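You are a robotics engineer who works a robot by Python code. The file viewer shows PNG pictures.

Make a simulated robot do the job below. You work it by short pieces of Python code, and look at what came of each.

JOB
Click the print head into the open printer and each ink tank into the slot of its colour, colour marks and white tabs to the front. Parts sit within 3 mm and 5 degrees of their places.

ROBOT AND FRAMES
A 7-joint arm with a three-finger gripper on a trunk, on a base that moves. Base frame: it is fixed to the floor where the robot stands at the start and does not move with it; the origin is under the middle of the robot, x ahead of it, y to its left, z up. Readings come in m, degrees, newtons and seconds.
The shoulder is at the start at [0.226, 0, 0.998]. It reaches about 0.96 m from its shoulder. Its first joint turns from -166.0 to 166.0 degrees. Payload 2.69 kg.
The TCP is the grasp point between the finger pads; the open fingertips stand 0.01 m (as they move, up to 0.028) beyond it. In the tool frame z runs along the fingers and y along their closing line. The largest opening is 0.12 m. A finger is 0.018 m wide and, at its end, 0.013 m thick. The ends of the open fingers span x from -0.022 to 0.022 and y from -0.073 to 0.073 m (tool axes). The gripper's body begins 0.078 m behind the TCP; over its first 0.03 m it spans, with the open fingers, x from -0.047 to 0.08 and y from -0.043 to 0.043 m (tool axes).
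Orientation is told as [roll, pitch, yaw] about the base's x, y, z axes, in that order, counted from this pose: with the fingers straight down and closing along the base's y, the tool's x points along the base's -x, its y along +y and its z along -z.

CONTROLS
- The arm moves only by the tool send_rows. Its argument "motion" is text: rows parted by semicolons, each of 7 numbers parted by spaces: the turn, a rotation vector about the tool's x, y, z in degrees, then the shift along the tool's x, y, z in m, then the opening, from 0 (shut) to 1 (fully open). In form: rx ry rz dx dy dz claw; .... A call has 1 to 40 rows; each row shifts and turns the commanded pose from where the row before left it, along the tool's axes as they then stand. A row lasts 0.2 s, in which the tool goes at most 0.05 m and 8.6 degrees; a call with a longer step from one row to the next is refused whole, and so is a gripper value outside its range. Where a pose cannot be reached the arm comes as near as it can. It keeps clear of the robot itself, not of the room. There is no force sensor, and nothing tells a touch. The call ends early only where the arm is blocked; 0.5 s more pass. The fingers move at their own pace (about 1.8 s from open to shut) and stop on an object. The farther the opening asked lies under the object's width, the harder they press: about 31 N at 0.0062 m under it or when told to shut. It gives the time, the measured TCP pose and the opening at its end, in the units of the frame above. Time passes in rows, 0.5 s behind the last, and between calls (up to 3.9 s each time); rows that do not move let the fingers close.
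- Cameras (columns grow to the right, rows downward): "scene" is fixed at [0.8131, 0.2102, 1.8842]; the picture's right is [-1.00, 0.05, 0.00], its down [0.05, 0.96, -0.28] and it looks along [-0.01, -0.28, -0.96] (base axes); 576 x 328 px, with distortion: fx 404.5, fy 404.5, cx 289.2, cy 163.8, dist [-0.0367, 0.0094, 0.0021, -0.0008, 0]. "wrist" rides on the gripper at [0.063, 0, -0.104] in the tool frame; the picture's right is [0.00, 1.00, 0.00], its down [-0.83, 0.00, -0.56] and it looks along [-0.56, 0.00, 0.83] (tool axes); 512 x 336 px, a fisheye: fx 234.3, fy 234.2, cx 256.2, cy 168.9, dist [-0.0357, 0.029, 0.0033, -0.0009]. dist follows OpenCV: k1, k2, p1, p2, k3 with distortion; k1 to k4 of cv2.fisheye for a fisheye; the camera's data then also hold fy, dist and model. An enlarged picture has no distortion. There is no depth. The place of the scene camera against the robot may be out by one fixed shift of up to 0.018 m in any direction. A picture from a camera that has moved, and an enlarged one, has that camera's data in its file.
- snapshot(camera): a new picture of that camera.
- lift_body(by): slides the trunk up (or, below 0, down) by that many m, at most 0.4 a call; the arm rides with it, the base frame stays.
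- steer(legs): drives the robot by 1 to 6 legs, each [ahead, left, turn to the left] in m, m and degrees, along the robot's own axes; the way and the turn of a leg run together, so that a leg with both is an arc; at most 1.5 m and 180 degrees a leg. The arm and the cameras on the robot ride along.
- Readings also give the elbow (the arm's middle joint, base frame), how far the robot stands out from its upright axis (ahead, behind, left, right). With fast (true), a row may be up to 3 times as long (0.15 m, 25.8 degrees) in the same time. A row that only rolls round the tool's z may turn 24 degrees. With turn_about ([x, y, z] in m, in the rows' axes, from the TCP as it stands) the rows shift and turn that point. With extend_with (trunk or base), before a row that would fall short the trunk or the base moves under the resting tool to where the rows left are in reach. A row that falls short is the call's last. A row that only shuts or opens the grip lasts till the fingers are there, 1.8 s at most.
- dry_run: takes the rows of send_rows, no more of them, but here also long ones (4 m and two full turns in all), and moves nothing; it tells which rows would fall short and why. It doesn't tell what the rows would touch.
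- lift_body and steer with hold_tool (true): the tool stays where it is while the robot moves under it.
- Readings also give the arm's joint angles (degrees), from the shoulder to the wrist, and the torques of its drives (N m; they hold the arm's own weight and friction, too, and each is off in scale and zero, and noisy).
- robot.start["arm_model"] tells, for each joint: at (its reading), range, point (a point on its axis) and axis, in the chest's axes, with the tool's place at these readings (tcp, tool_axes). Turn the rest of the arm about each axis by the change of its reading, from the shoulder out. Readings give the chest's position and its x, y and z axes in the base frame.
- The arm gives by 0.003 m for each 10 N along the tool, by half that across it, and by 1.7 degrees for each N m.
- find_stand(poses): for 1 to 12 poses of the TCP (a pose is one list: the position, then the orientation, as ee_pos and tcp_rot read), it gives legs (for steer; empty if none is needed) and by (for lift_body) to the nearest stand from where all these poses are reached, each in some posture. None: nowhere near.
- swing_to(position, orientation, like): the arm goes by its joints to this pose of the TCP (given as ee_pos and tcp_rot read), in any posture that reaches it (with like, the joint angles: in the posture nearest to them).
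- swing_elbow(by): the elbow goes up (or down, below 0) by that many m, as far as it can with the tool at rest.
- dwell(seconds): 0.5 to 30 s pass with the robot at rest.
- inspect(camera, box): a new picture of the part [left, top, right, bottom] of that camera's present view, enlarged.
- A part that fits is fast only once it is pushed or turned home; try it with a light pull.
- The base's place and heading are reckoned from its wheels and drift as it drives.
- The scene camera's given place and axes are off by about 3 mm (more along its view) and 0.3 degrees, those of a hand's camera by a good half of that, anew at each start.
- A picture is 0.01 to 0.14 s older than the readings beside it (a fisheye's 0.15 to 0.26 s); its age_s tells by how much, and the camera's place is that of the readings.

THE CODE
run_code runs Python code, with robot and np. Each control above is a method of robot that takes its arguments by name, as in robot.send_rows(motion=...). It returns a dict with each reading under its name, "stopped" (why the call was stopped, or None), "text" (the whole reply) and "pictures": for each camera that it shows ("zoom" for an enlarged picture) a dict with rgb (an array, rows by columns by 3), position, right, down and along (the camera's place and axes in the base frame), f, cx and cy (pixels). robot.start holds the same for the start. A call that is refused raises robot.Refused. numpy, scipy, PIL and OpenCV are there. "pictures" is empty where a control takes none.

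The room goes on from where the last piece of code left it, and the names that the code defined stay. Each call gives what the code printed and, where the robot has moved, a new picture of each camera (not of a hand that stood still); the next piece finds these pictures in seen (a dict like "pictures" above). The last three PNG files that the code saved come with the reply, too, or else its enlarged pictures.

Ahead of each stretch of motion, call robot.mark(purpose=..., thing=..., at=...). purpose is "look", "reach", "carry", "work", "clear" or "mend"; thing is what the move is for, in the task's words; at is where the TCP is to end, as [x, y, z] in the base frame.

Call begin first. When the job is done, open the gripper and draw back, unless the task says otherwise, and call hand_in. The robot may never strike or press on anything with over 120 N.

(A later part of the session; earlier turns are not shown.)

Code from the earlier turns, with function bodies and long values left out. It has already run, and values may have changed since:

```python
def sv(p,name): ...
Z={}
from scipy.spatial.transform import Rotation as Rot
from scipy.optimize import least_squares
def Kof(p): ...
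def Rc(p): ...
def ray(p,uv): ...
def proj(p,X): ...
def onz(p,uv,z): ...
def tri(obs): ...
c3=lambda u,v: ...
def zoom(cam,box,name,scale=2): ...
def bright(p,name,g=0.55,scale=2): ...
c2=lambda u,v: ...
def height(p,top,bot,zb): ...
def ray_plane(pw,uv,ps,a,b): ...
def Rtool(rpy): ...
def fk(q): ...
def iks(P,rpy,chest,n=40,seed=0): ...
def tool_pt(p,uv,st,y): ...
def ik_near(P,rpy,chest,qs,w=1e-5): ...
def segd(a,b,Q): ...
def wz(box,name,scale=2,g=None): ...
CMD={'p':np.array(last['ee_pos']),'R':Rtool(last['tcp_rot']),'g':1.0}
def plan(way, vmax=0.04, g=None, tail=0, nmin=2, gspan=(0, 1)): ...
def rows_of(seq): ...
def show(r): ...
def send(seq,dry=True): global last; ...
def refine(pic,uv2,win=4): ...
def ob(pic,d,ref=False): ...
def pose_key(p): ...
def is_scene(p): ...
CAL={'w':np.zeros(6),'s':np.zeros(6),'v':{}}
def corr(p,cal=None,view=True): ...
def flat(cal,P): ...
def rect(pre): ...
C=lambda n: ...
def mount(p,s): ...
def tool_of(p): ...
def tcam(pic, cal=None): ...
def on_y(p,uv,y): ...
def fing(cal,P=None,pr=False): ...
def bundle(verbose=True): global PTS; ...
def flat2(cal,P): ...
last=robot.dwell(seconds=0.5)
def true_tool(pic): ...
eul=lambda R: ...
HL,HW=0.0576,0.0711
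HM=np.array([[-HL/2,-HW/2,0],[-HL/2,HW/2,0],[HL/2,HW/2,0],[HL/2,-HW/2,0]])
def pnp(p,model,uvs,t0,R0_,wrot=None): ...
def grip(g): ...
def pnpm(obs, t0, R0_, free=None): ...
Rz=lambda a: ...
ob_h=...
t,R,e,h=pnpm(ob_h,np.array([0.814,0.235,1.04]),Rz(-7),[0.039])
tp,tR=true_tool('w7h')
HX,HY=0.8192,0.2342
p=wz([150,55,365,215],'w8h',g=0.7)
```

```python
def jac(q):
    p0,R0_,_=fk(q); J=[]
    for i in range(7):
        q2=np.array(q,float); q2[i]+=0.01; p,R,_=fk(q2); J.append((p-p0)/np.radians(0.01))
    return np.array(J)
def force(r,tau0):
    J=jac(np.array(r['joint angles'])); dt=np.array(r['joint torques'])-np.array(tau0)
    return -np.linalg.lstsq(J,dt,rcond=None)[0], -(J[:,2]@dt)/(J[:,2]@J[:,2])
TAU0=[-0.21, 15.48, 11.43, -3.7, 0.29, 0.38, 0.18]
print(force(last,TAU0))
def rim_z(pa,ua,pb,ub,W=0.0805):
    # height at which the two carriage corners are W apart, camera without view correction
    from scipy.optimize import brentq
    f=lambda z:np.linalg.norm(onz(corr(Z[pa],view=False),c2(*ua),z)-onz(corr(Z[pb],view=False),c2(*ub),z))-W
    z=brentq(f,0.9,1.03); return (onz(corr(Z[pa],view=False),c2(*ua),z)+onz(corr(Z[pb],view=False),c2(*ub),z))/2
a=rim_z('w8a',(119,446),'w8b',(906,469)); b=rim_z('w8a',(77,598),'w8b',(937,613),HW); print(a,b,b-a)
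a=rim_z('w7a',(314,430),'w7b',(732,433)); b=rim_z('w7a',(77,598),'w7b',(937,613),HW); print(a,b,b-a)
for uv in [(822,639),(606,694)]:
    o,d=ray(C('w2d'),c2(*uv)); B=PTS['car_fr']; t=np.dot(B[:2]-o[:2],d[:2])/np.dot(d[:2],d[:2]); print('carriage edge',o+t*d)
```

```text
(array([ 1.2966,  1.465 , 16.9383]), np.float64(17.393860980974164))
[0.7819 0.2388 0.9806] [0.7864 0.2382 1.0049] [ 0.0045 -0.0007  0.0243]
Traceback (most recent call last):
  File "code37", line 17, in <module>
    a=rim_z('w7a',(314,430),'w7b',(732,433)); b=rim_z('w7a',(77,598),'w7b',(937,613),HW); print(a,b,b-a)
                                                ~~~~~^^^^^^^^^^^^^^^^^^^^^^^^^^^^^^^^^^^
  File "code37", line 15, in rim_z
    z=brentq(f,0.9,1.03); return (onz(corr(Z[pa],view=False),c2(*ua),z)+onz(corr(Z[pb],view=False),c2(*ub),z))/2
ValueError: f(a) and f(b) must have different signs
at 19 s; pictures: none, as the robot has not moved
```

```python
robot.mark(purpose='work',thing='print head',at=[0.819,0.234,1.008])
r=send(plan([[HX,HY,0.998,0,9.85,-6.9]],vmax=0.003,tail=1)); print(force(last,TAU0))
p=wz([186,60,256,110],'w9a',g=0.7); p=wz([256,60,326,110],'w9b',g=0.7); print(tool_of(p)[0],eul(tool_of(p)[1]))
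```

```text
{'t': 20.0, 'ee_pos': [0.8202, 0.2331, 1.0113], 'tcp_rot': [0.2, 10.0, -6.7], 'gripper_width': 0.0715, 'joint angles': [16.7, 110.7, -74.9, 101.9, 123.7, -98.1, 98.3], 'joint torques': [-1.2, 8.44, 1.05, 1.69, -0.54, 1.07, 0.14], 'elbow': [0.831, -0.1213, 1.1682], 'chest position': [0.3998, -0.0617, 1.0335], 'stopped': None}
rows 5 err mm [ 1.  -1.1 13.3]
(array([ 2.2567, -1.9329, 31.3384]), np.float64(30.827727765192915))
[0.8203 0.2341 1.0109] [ 0.1231 10.0711 -6.775 ]
at 20 s; pictures: scene, wrist, w9a.png, w9b.png
```

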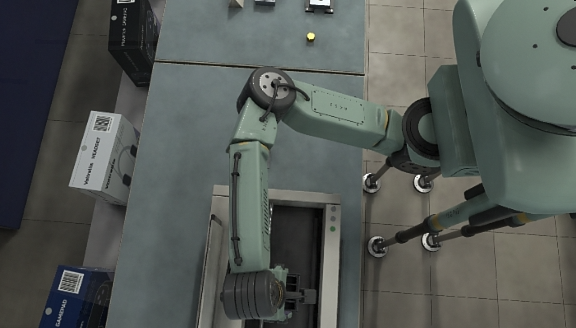

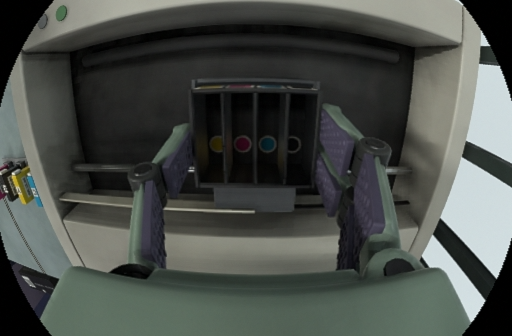

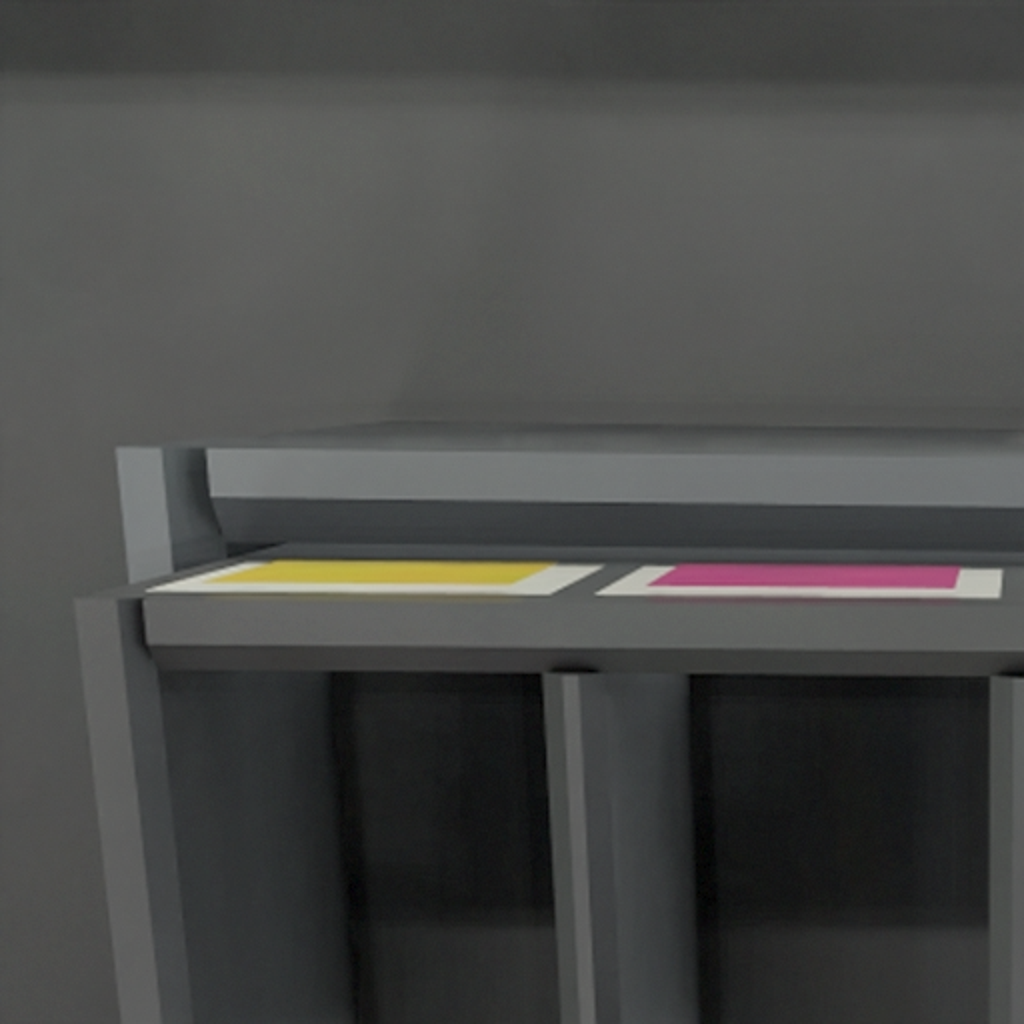

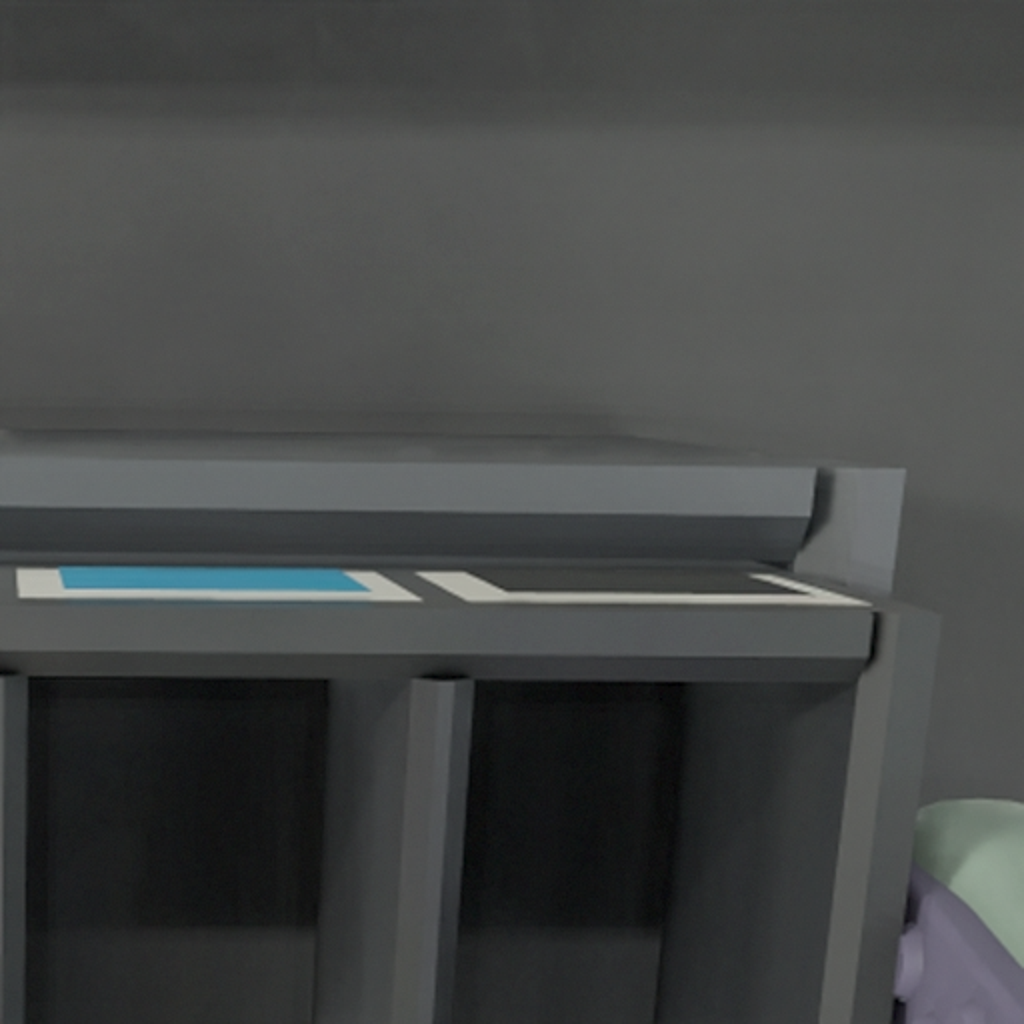

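```python
for uv in [(822,639),(606,694)]:
    o,d=ray(C('w2d'),c2(*uv)); B=PTS['car_fr']; t=np.dot(B[:2]-o[:2],d[:2])/np.dot(d[:2],d[:2]); print('carriage edge',o+t*d)
robot.mark(purpose='work',thing='print head',at=[0.819,0.234,1.013])
r=send(plan([[HX,HY,1.0162,0,9.85,-6.9]],vmax=0.008,tail=1)); print(force(last,TAU0))
p=wz([186,60,256,110],'w10a',g=0.7); p=wz([256,60,326,110],'w10b',g=0.7); print(tool_of(p)[0],eul(tool_of(p)[1]))
```

```text
carriage edge [0.7761 0.1989 0.9607]
carriage edge [0.7761 0.1989 0.9216]
{'t': 21.1, 'ee_pos': [0.8203, 0.2333, 1.0117], 'tcp_rot': [-0.2, 10.0, -6.7], 'gripper_width': 0.0715, 'joint angles': [16.8, 110.8, -74.4, 102.1, 123.9, -98.6, 98.6], 'joint torques': [-0.18, 19.23, 16.12, -5.83, 0.72, 0.47, 0.13], 'elbow': [0.8307, -0.1227, 1.1706], 'chest position': [0.4023, -0.06, 1.031], 'stopped': None}
rows 5 err mm [ 1.1 -0.9 -4.5]
(array([ -0.3307,   0.1556, -14.49  ]), np.float64(-14.451542610670876))
[0.8209 0.2332 1.0135] [-0.1084  9.972  -6.7332]
at 21 s; pictures: scene, wrist, w10a.png, w10b.png
```

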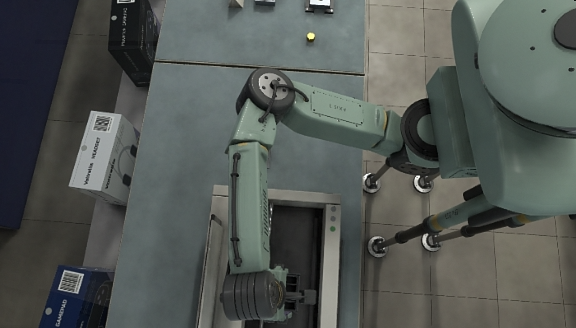

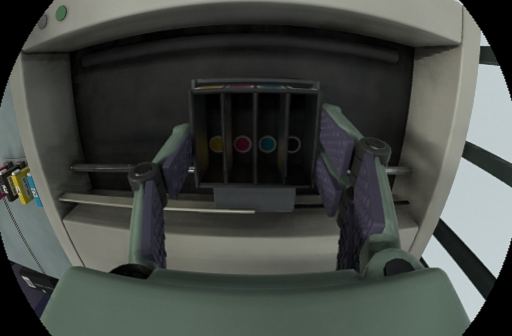

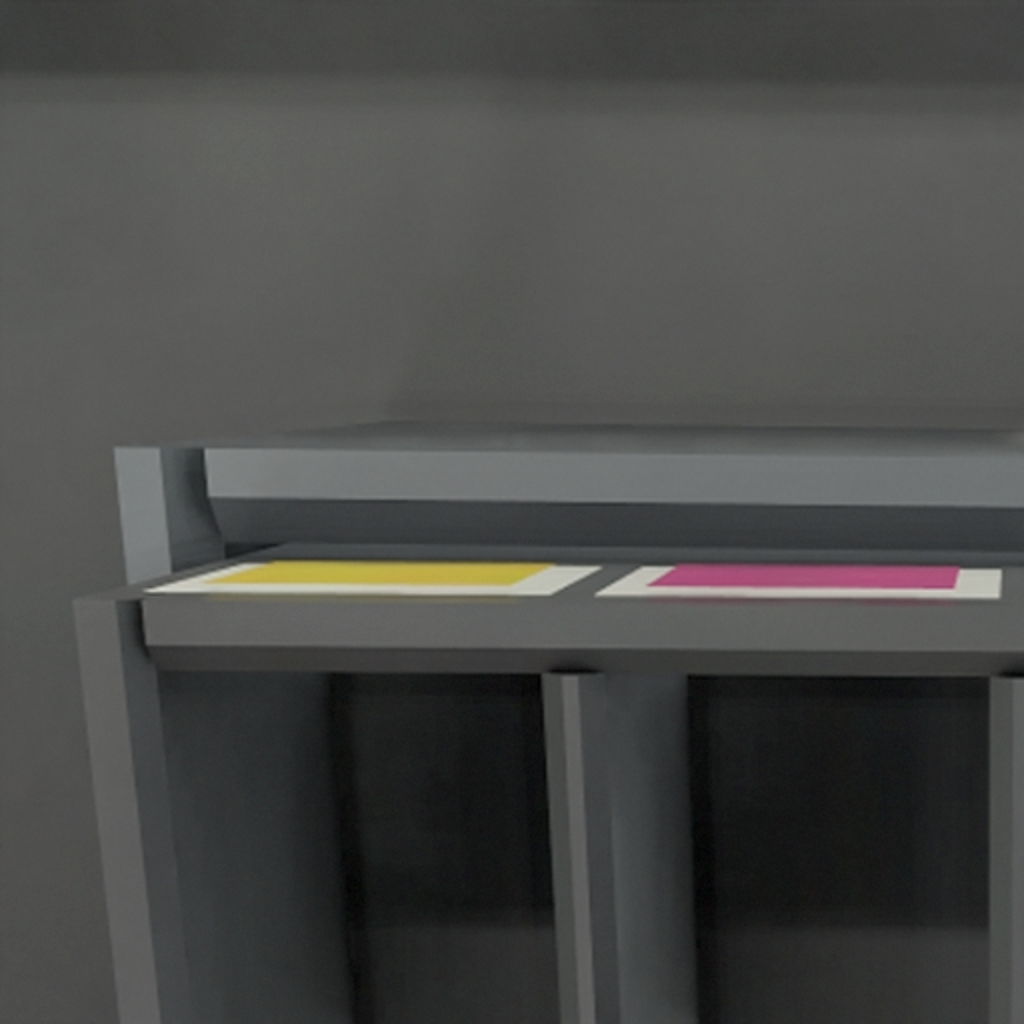

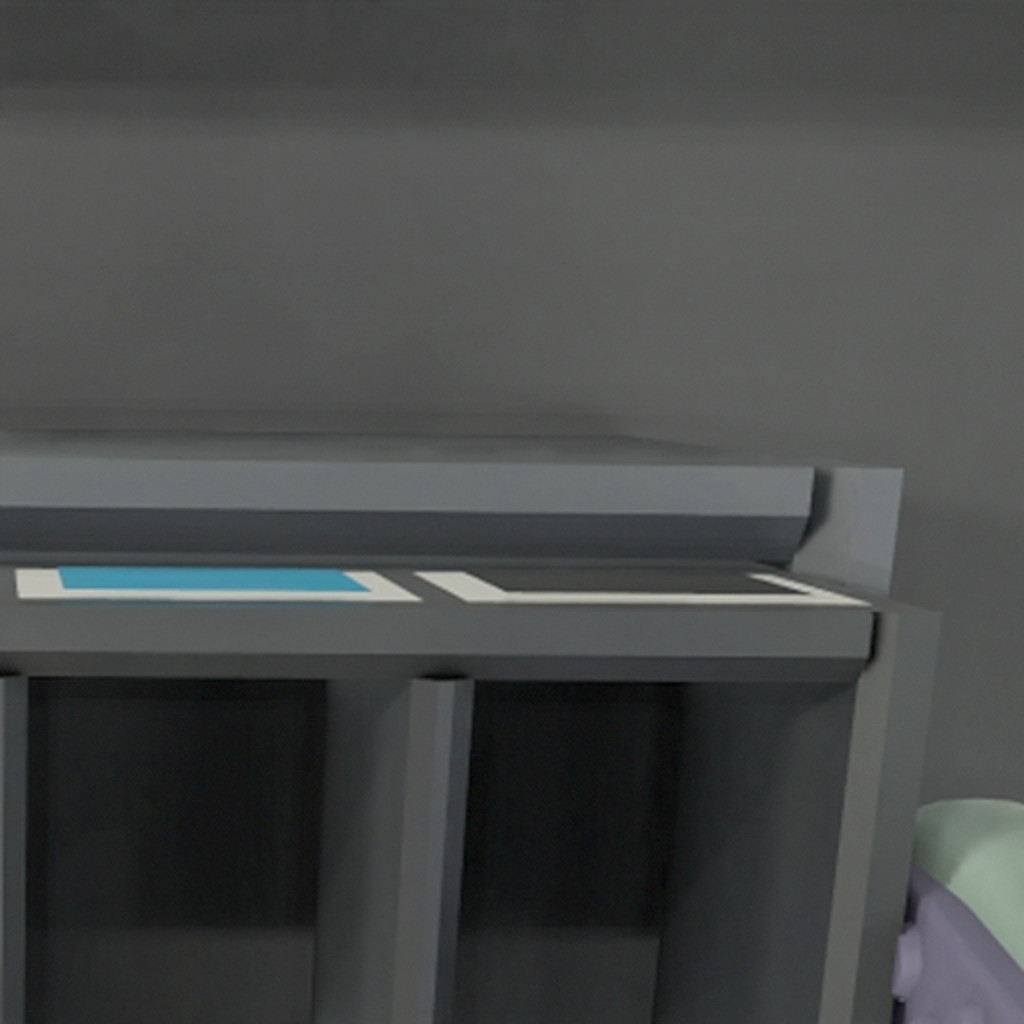

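```python
TK={n:rect('l'+n)[0] for n in 'MKYC'}
robot.mark(purpose='clear',thing='print head',at=[0.82,0.234,1.05])
r=grip(0.72)
r=None
seq=plan([[0.821,0.232,1.045,0,8,-7],[0.83,0.15,1.066,0,4,-7],[0.85,-0.03,1.058,0,0,-7],[TK['K'][0],TK['K'][1]+0.03,1.015,0,0,-7],[TK['K'][0],TK['K'][1],0.972,0,0,-7],[TK['K'][0],TK['K'][1],0.934,0,0,-7]],vmax=0.038,g=0.3,gspan=(0.2,0.65),tail=1)
for s in seq: print(s[0],round(s[2],2))
print(robot.dry_run(motion=rows_of(seq))['text'])
```

```text
{'t': 22.4, 'ee_pos': [0.8198, 0.2344, 1.0166], 'tcp_rot': [0.1, 9.9, -7.2], 'gripper_width': 0.0859, 'joint angles': [16.7, 111.1, -74.1, 101.6, 124.1, -98.7, 98.9], 'joint torques': [0.3, 15.49, 11.42, -3.32, 0.31, 0.35, 0.16], 'elbow': [0.8299, -0.12, 1.1708], 'chest position': [0.4006, -0.0603, 1.0324], 'stopped': None}
rows 1 err mm [0.6 0.2 0.4]
[0.8199 0.2337 1.0305] 0.72
[0.8229 0.2215 1.0536] 0.72
[0.8264 0.187  1.0627] 0.72
[0.8298 0.1514 1.066 ] 0.69
[0.8341 0.1157 1.0656] 0.63
[0.8388 0.0801 1.0646] 0.58
[0.8433 0.0445 1.063 ] 0.52
[0.8472 0.0088 1.0608] 0.47
[ 0.8498 -0.0269  1.0582] 0.41
[ 0.8515 -0.0625  1.0541] 0.36
[ 0.8528 -0.0977  1.0469] 0.3
[ 0.8539 -0.1322  1.0368] 0.3
[ 0.8546 -0.1652  1.0229] 0.3
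[ 0.8547 -0.1939  1.0017] 0.3
[ 0.8547 -0.2088  0.9699] 0.3
[ 0.8547 -0.2088  0.946 ] 0.3
[ 0.8547 -0.2088  0.934 ] 0.3
[ 0.8547 -0.2088  0.934 ] 0.3
every row is in reach
at 22 s; pictures: scene, wrist
```

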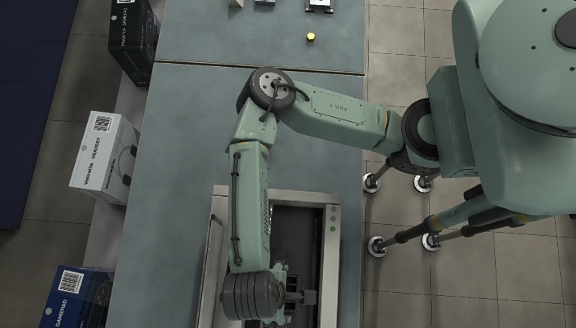

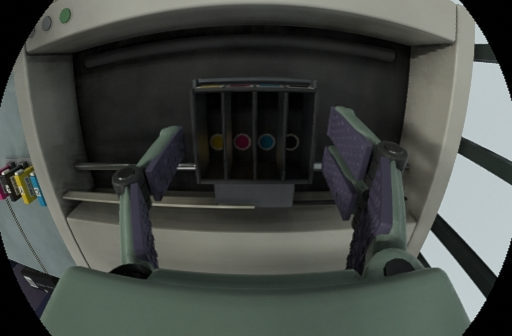

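```python
p=wz([180,65,330,195],'w11h',g=0.6)
def chain(*parts):
    save=dict(CMD); seq=[]
    for way,kw in parts:
        s=plan(way,**kw); seq+=s; CMD.update(p=np.array(s[-1][0]),R=s[-1][1],g=s[-1][2])
    CMD.update(save); return seq
k=TK['K']
robot.mark(purpose='reach',thing='black ink tank',at=[k[0],k[1],0.934])
seq=chain(([[0.821,0.232,1.045,0,8,-7],[0.83,0.15,1.066,0,4,-7],[0.85,-0.03,1.058,0,0,-7],[k[0],k[1]+0.03,1.015,0,0,-7],[k[0],k[1],0.97,0,0,-7]],dict(vmax=0.04,g=0.3,gspan=(0.2,0.7))),
          ([[k[0],k[1],0.934,0,0,-7]],dict(vmax=0.02,tail=1)))
r=send(seq)
p=wz([196,70,316,220],'w12k',g=0.6)
```

```text
{'t': 26.1, 'ee_pos': [0.854, -0.2093, 0.9324], 'tcp_rot': [0.1, 0.0, -7.1], 'gripper_width': 0.0364, 'joint angles': [86.1, 101.3, -73.4, 122.3, 108.6, -97.6, 46.3], 'joint torques': [0.79, 14.01, 10.93, -2.5, 0.02, 0.31, 0.19], 'elbow': [0.5568, -0.4098, 1.1106], 'chest position': [0.4015, -0.0604, 1.0293], 'stopped': None}
rows 18 err mm [-0.7 -0.5 -1.6]
at 26 s; pictures: scene, wrist, w11h.png, w12k.png
```

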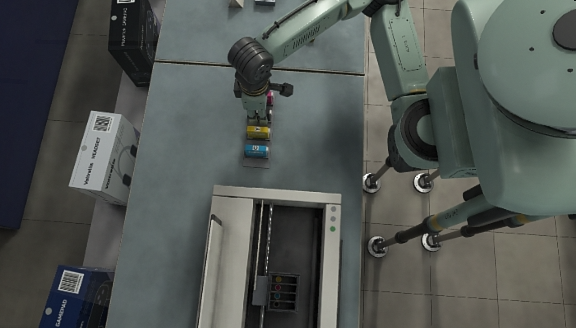

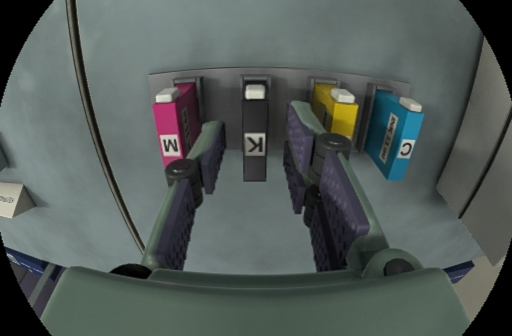

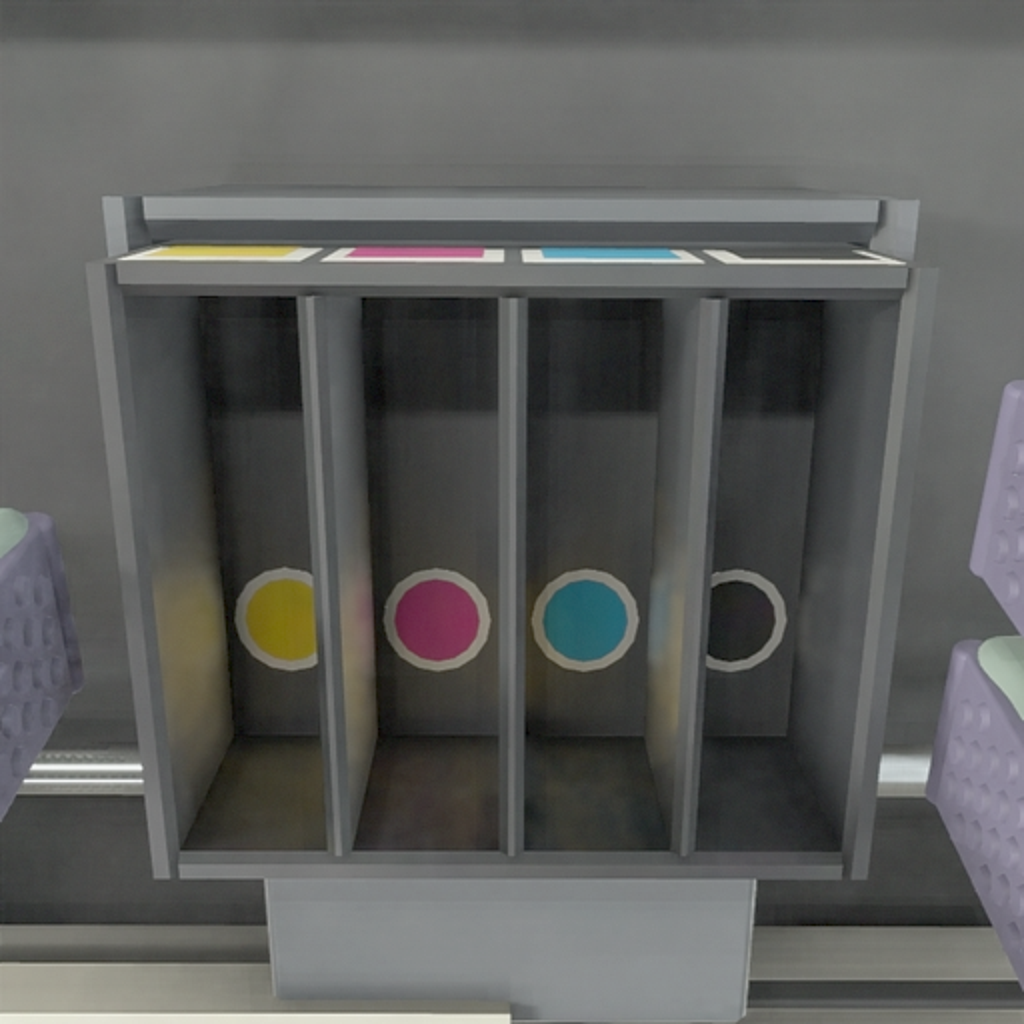

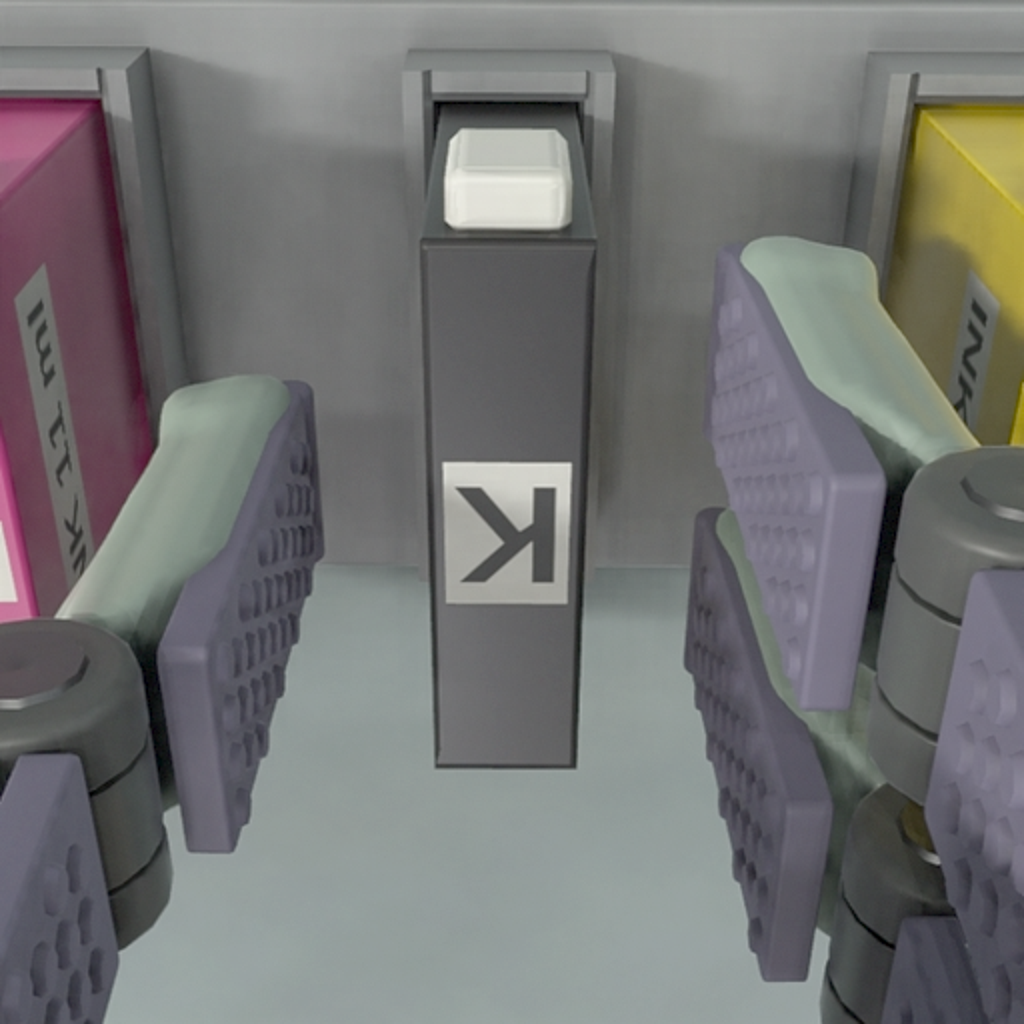

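```python
TL,TW=0.0520,0.0140
TM=np.array([[-TL/2,-TW/2,0],[-TL/2,TW/2,0],[TL/2,TW/2,0],[TL/2,-TW/2,0]])
NV=lambda n:corr(Z[n],view=False)
t,R,e=pnp(NV('w12k'),TM,[(421,239),(597,239),(578,768),(435,768)],np.array([0.855,-0.209,0.92]),Rz(-7),wrot=30)
tp,tR=tool_of(Z['w12k']); print('tank',t,Rot.from_matrix(R).as_euler('xyz',degrees=True),e,'tool',tp,eul(tR),'in tool',tR.T@(t-tp))
print('tips L',[on_y(tcam('w12k'),c2(*u),-0.0182) for u in[(311,386),(324,555)]],'R',[on_y(tcam('w12k'),c2(*u),0.0182) for u in[(720,252),(706,432),(698,514),(685,663)]])
# head geometry
ob('w11h',{'car_fr':(103,196),'car_fl':(919,200),'H_fr':(87,263),'H_fl':(938,269),'H_bl':(867,880),'H_br':(154,878)})
ob('w12k',{'lK_fr':(443,462),'lK_fl':(572,463),'lK_bl':(568,604),'lK_br':(447,603)},True)
p=zoom('scene',[255,268,310,318],'s12h'); bright(p,'s12h',0.6)
p=wz([135,65,235,175],'w12m'); p=wz([310,70,430,190],'w12y')
```

```text
tank [ 0.8546 -0.2091  0.9208] [-0.3146 -0.4533 -7.0905] 0.2531444692773164 tool [ 0.8547 -0.2089  0.9336] [ 0.0648  0.012  -7.0684] in tool [ 0.     -0.0002  0.0128]
tips L [array([ 0.0093, -0.0182,  0.0236]), array([-0.0084, -0.0182,  0.024 ])] R [array([0.0217, 0.0182, 0.0239]), array([0.0052, 0.0182, 0.0232]), array([-0.0037,  0.0182,  0.0239]), array([-0.0211,  0.0182,  0.0243])]
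at 26 s; pictures: s12h.png, w12m.png, w12y.png
```

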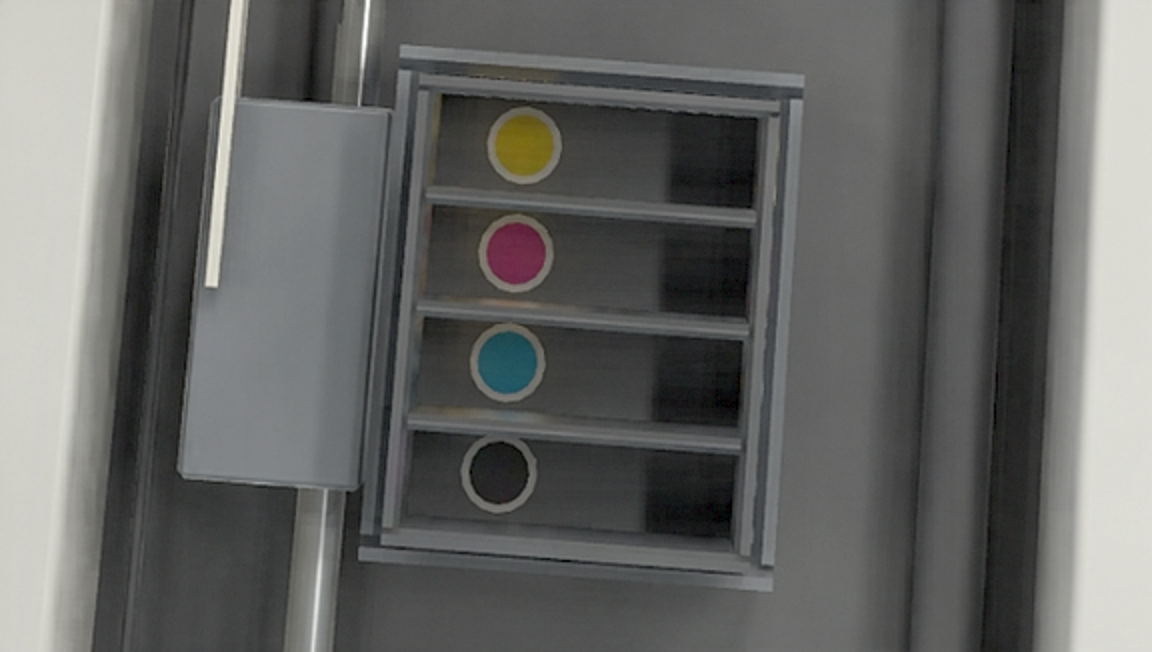

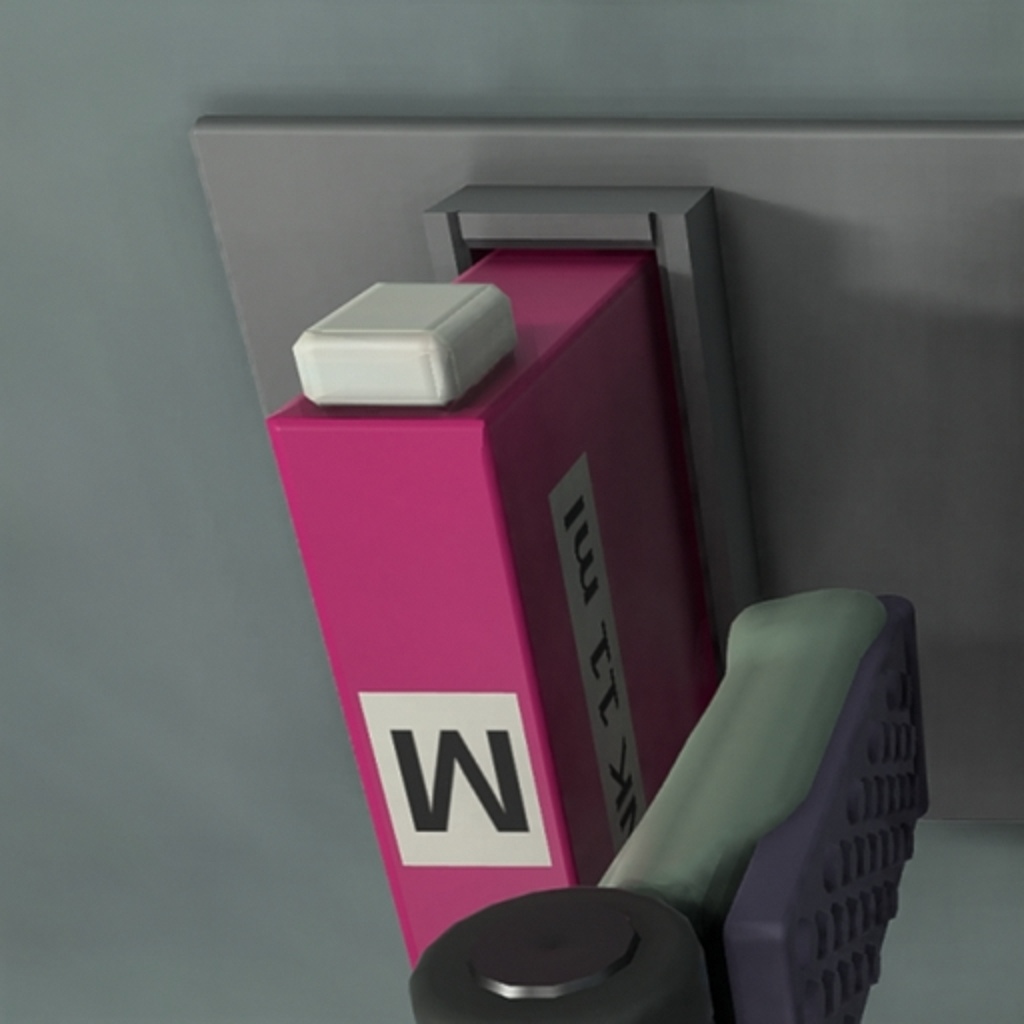

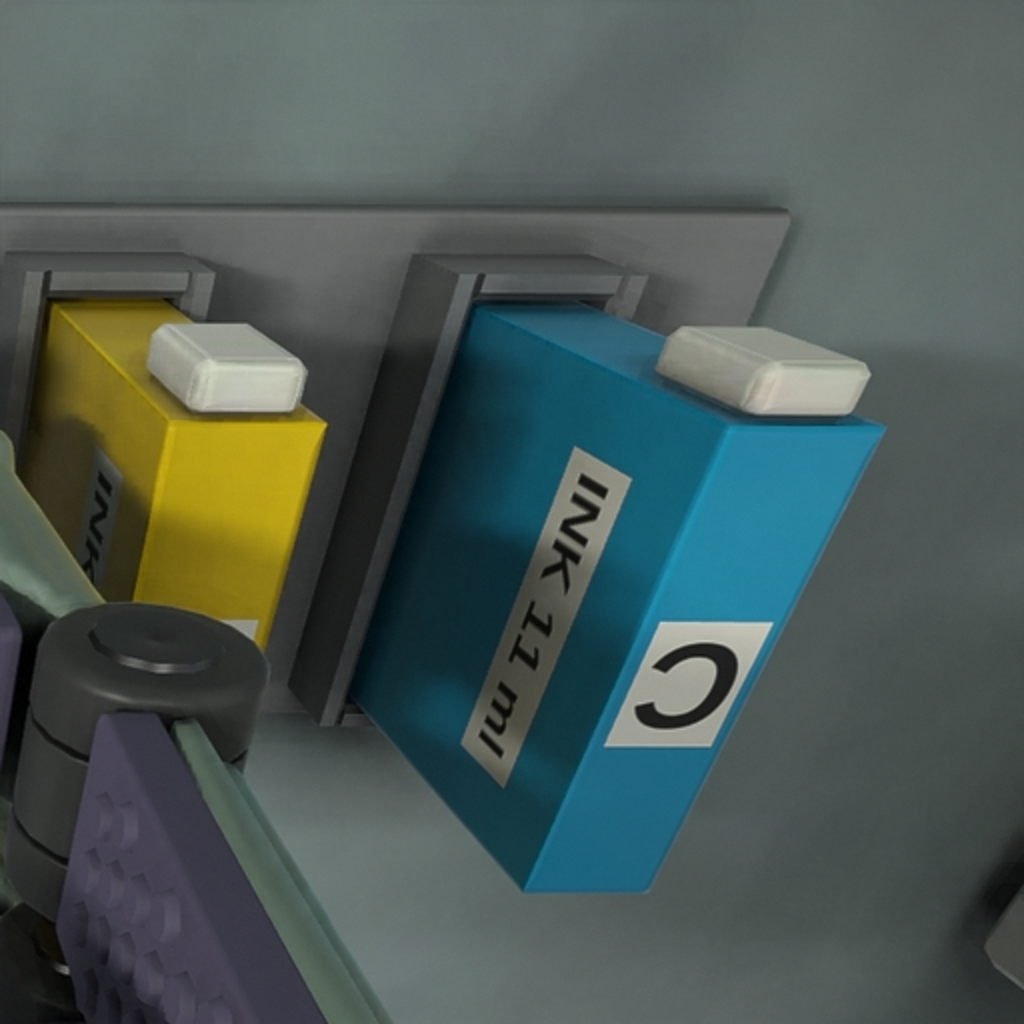

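```python
ob('s12h',{'car_fr':(804,75),'car_fl':(772,591),'car_bl':(360,560),'car_br':(401,45)})
ob('w12m',{'lM_fr':(359,692),'lM_fl':(517,694),'lM_bl':(552,866),'lM_br':(402,865)},True); ob('w12m',{'rack_fr':(193,129)})
ob('w12y',{'lC_fr':(660,622),'lC_fl':(774,623),'lC_bl':(711,746),'lC_br':(604,746)},True)
bundle(); print('car',*rect('car'))
for n in 'MKYC': print(n,*rect('l'+n))
t,R,e=pnp(C('w11h'),HM,[(87,263),(938,269),(867,880),(154,878)],np.array([0.814,0.235,1.003]),Rz(-7),wrot=300); print('head',t,Rot.from_matrix(R).as_euler('xyz',degrees=True),e)
HT,HR=t,R
loc=lambda pic,uv,dz:(onz(C(pic),c2(*uv),HT[2]+dz)-HT)@HR*1000
for nm,uv,dz in [('p1f',(312,296),-.001),('p2f',(513,298),-.001),('p3f',(713,299),-.001),('p1b',(338,855),-.001),('p2b',(511,856),-.001),('p3b',(684,856),-.001),('p2 l',(499,298),-.002),('p2 r',(527,298),-.002),('inner fr',(128,295),-.0015),('inner fl',(897,300),-.0015),('inner br',(184,850),-.0015),('inner bl',(840,853),-.0015)]: print(nm,loc('w11h',uv,dz).round(2))
for dz in(-.03,-.033,-.036,-.039): print(dz,[loc('w11h',uv,dz).round(1) for uv in[(233,737),(787,738),(437,620),(586,620)]])
robot.mark(purpose='reach',thing='black ink tank',at=[k[0],k[1],0.934])
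r=grip(0.0)
p=wz([216,70,296,195],'w13k',g=0.6)
```

```text
it 4 chi2 148.89530328221196 dof 236
wrist [-0.09  1.14  0.79] [ 0.091  0.051 -0.064] sd [0.24 0.86 1.21] [0.117 0.084 0.084]
scene [9.76 1.3  8.17] [-0.033  0.216 -0.022] scene shift base [-0.0098 -0.0005 -0.0082]
 view 0.6408 -0.3027 1.1391 [ 0.48 -0.4  -0.8 ] [ 0.044  0.097 -0.054]
 view 0.776 0.2395 1.163 [-0.15  0.22  0.21] [-0.131 -0.241 -0.032]
 view 0.7767 0.2394 1.1302 [ 0.31 -0.37 -0.48] [ 0.031  0.027 -0.015]
 view 0.7922 -0.2013 1.0376 [0.34 0.03 0.57] [ 0.154 -0.     0.012]
 view 0.7978 -0.0619 1.1642 [-0.53  0.35  0.47] [-0.003  0.155  0.043]
 view 1.0113 0.1569 1.0698 [-0.29  0.29  0.1 ] [-0.036  0.001 -0.012]
  t6a rms 0.60 max 1.38 M_fl
  t6b rms 0.57 max 1.33 Y_fl
  w1t rms 0.60 max 1.79 M_fr
  w2b rms 0.59 max 1.02 K_fr
  w2a rms 0.35 max 0.62 Y_bl
  c6 rms 0.38 max 0.71 car_fr
  w2d rms 0.44 max 0.83 car_bl
  w4h rms 0.21 max 0.28 h_fl
  s4h rms 0.38 max 0.56 h_fl
  w7a rms 0.20 max 0.20 car_fr
  w7b rms 0.20 max 0.20 car_fl
  w7t rms 0.64 max 1.45 lK_br
  w11h rms 0.10 max 0.13 car_fl
  w12k rms 0.38 max 0.69 lK_br
  s12h rms 0.34 max 0.51 car_bl
  w12m rms 0.56 max 0.94 rack_fr
  w12y rms 0.14 max 0.22 lC_bl
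car [0.8141 0.2345 0.9788] [ 0.0668  0.0804 -7.0046 -7.0511]
M [ 0.8485 -0.2586  0.9203] [ 0.014   0.0111 -7.0733 -7.1129]
K [ 0.8547 -0.2088  0.9205] [ 0.0139  0.0111 -6.872  -7.2349]
Y [ 0.8608 -0.1592  0.9204] [ 0.0139  0.0111 -6.8846 -7.1217]
C [ 0.867  -0.1096  0.9205] [ 0.014   0.0111 -6.943  -7.044 ]
head [0.8142 0.2346 1.0041] [-0.0063 -0.0125 -7.1085] 0.5679196450356223
p1f [-26.25 -17.03  -1.  ]
p2f [-26.18   0.01  -0.99]
p3f [-26.18  17.    -0.99]
p1b [ 26.7  -17.29  -1.01]
p2b [26.74 -0.02 -1.01]
p3b [26.67 17.26 -1.  ]
p2 l [-26.08  -1.19  -1.99]
p2 r [-26.1    1.21  -1.99]
inner fr [-26.21 -32.75  -1.5 ]
inner fl [-26.14  32.78  -1.49]
inner br [ 26.46 -32.73  -1.51]
inner bl [26.52 32.95 -1.5 ]
-0.03 [array([ 25.7, -33. , -30. ]), array([ 25.5,  32.5, -30. ]), array([ 11.2,  -8.6, -30. ]), array([ 11.1,   8.4, -30. ])]
-0.033 [array([ 26.9, -33.6, -33. ]), array([ 26.7,  33.1, -33. ]), array([ 12.1,  -8.8, -33. ]), array([ 12.1,   8.5, -33. ])]
-0.036 [array([ 28.1, -34.3, -36. ]), array([ 27.9,  33.8, -36. ]), array([ 13.1,  -9. , -36. ]), array([ 13. ,   8.7, -36. ])]
-0.039 [array([ 29.3, -34.9, -39. ]), array([ 29.1,  34.4, -39. ]), array([ 14. ,  -9.1, -39. ]), array([ 13.9,   8.9, -39. ])]
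{'t': 27.1, 'ee_pos': [0.8538, -0.2093, 0.9322], 'tcp_rot': [0.1, 0.0, -7.1], 'gripper_width': 0.014, 'joint angles': [86.1, 101.3, -73.4, 122.4, 108.6, -97.6, 46.3], 'joint torques': [0.35, 14.66, 11.39, -2.91, 0.06, 0.25, 0.16], 'elbow': [0.5568, -0.4098, 1.1106], 'chest position': [0.4015, -0.0604, 1.0293], 'stopped': None}
rows 1 err mm [-0.9 -0.5 -1.8]
at 27 s; pictures: scene, wrist, w13k.png
```

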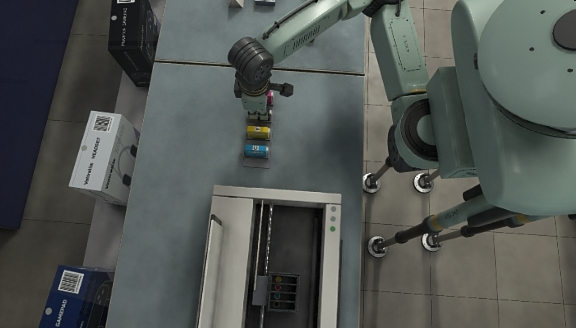

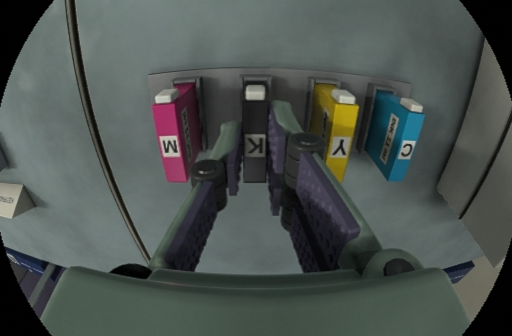

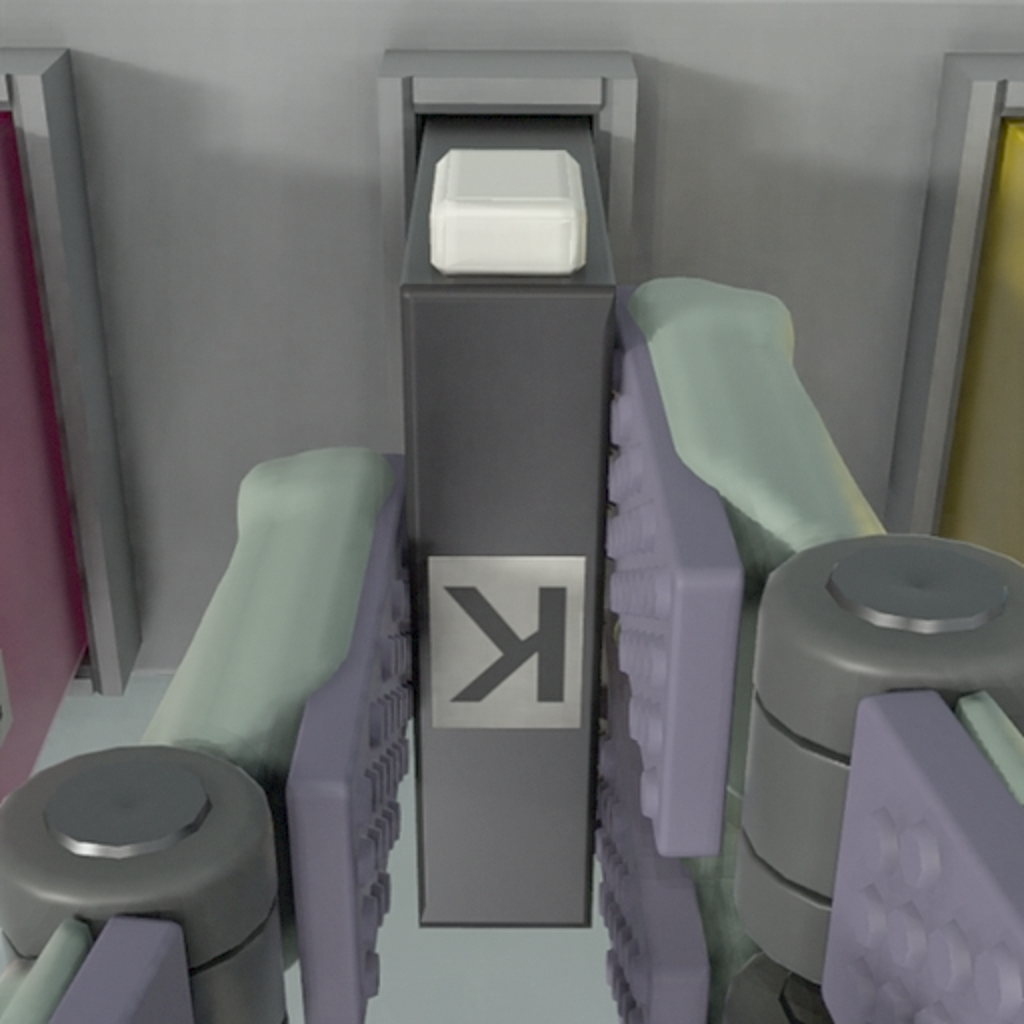

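```python
HR=Rz(-7.05)
SL={n:HT+HR@np.array([0.0002,y,0]) for n,y in dict(Y=-0.02565,M=-0.00855,C=0.00855,K=0.02565).items()}; print(SL)
s=SL['K']
robot.mark(purpose='carry',thing='black ink tank',at=[s[0],s[1],1.042])
seq=plan([[k[0],k[1],0.975,-7],[k[0],k[1]+0.014,1.025,-7],[0.848,-0.10,1.078,-7],[0.835,0.05,1.096,-7],[0.821,0.20,1.096,-7],[s[0],s[1],1.083,-7]],vmax=0.04,tail=1)
r=send(seq)
if r: p=wz([166,50,296,130],'w14a',g=0.6); p=wz([216,70,296,195],'w14k',g=0.6)
```

```text
{'Y': array([0.8112, 0.2091, 1.0041]), 'M': array([0.8133, 0.2261, 1.0041]), 'C': array([0.8154, 0.2431, 1.0041]), 'K': array([0.8175, 0.2601, 1.0041])}
{'t': 31.1, 'ee_pos': [0.8178, 0.2603, 1.0831], 'tcp_rot': [0.2, 0.0, -7.1], 'gripper_width': 0.014, 'joint angles': [10.2, 117.3, -69.6, 95.7, 120.4, -105.1, 101.8], 'joint torques': [0.66, 15.15, 11.46, -3.82, 0.08, 0.35, 0.13], 'elbow': [0.8164, -0.0825, 1.2074], 'chest position': [0.4012, -0.0602, 1.0302], 'stopped': None}
rows 18 err mm [0.3 0.2 0.1]
at 31 s; pictures: scene, wrist, w14a.png, w14k.png
```

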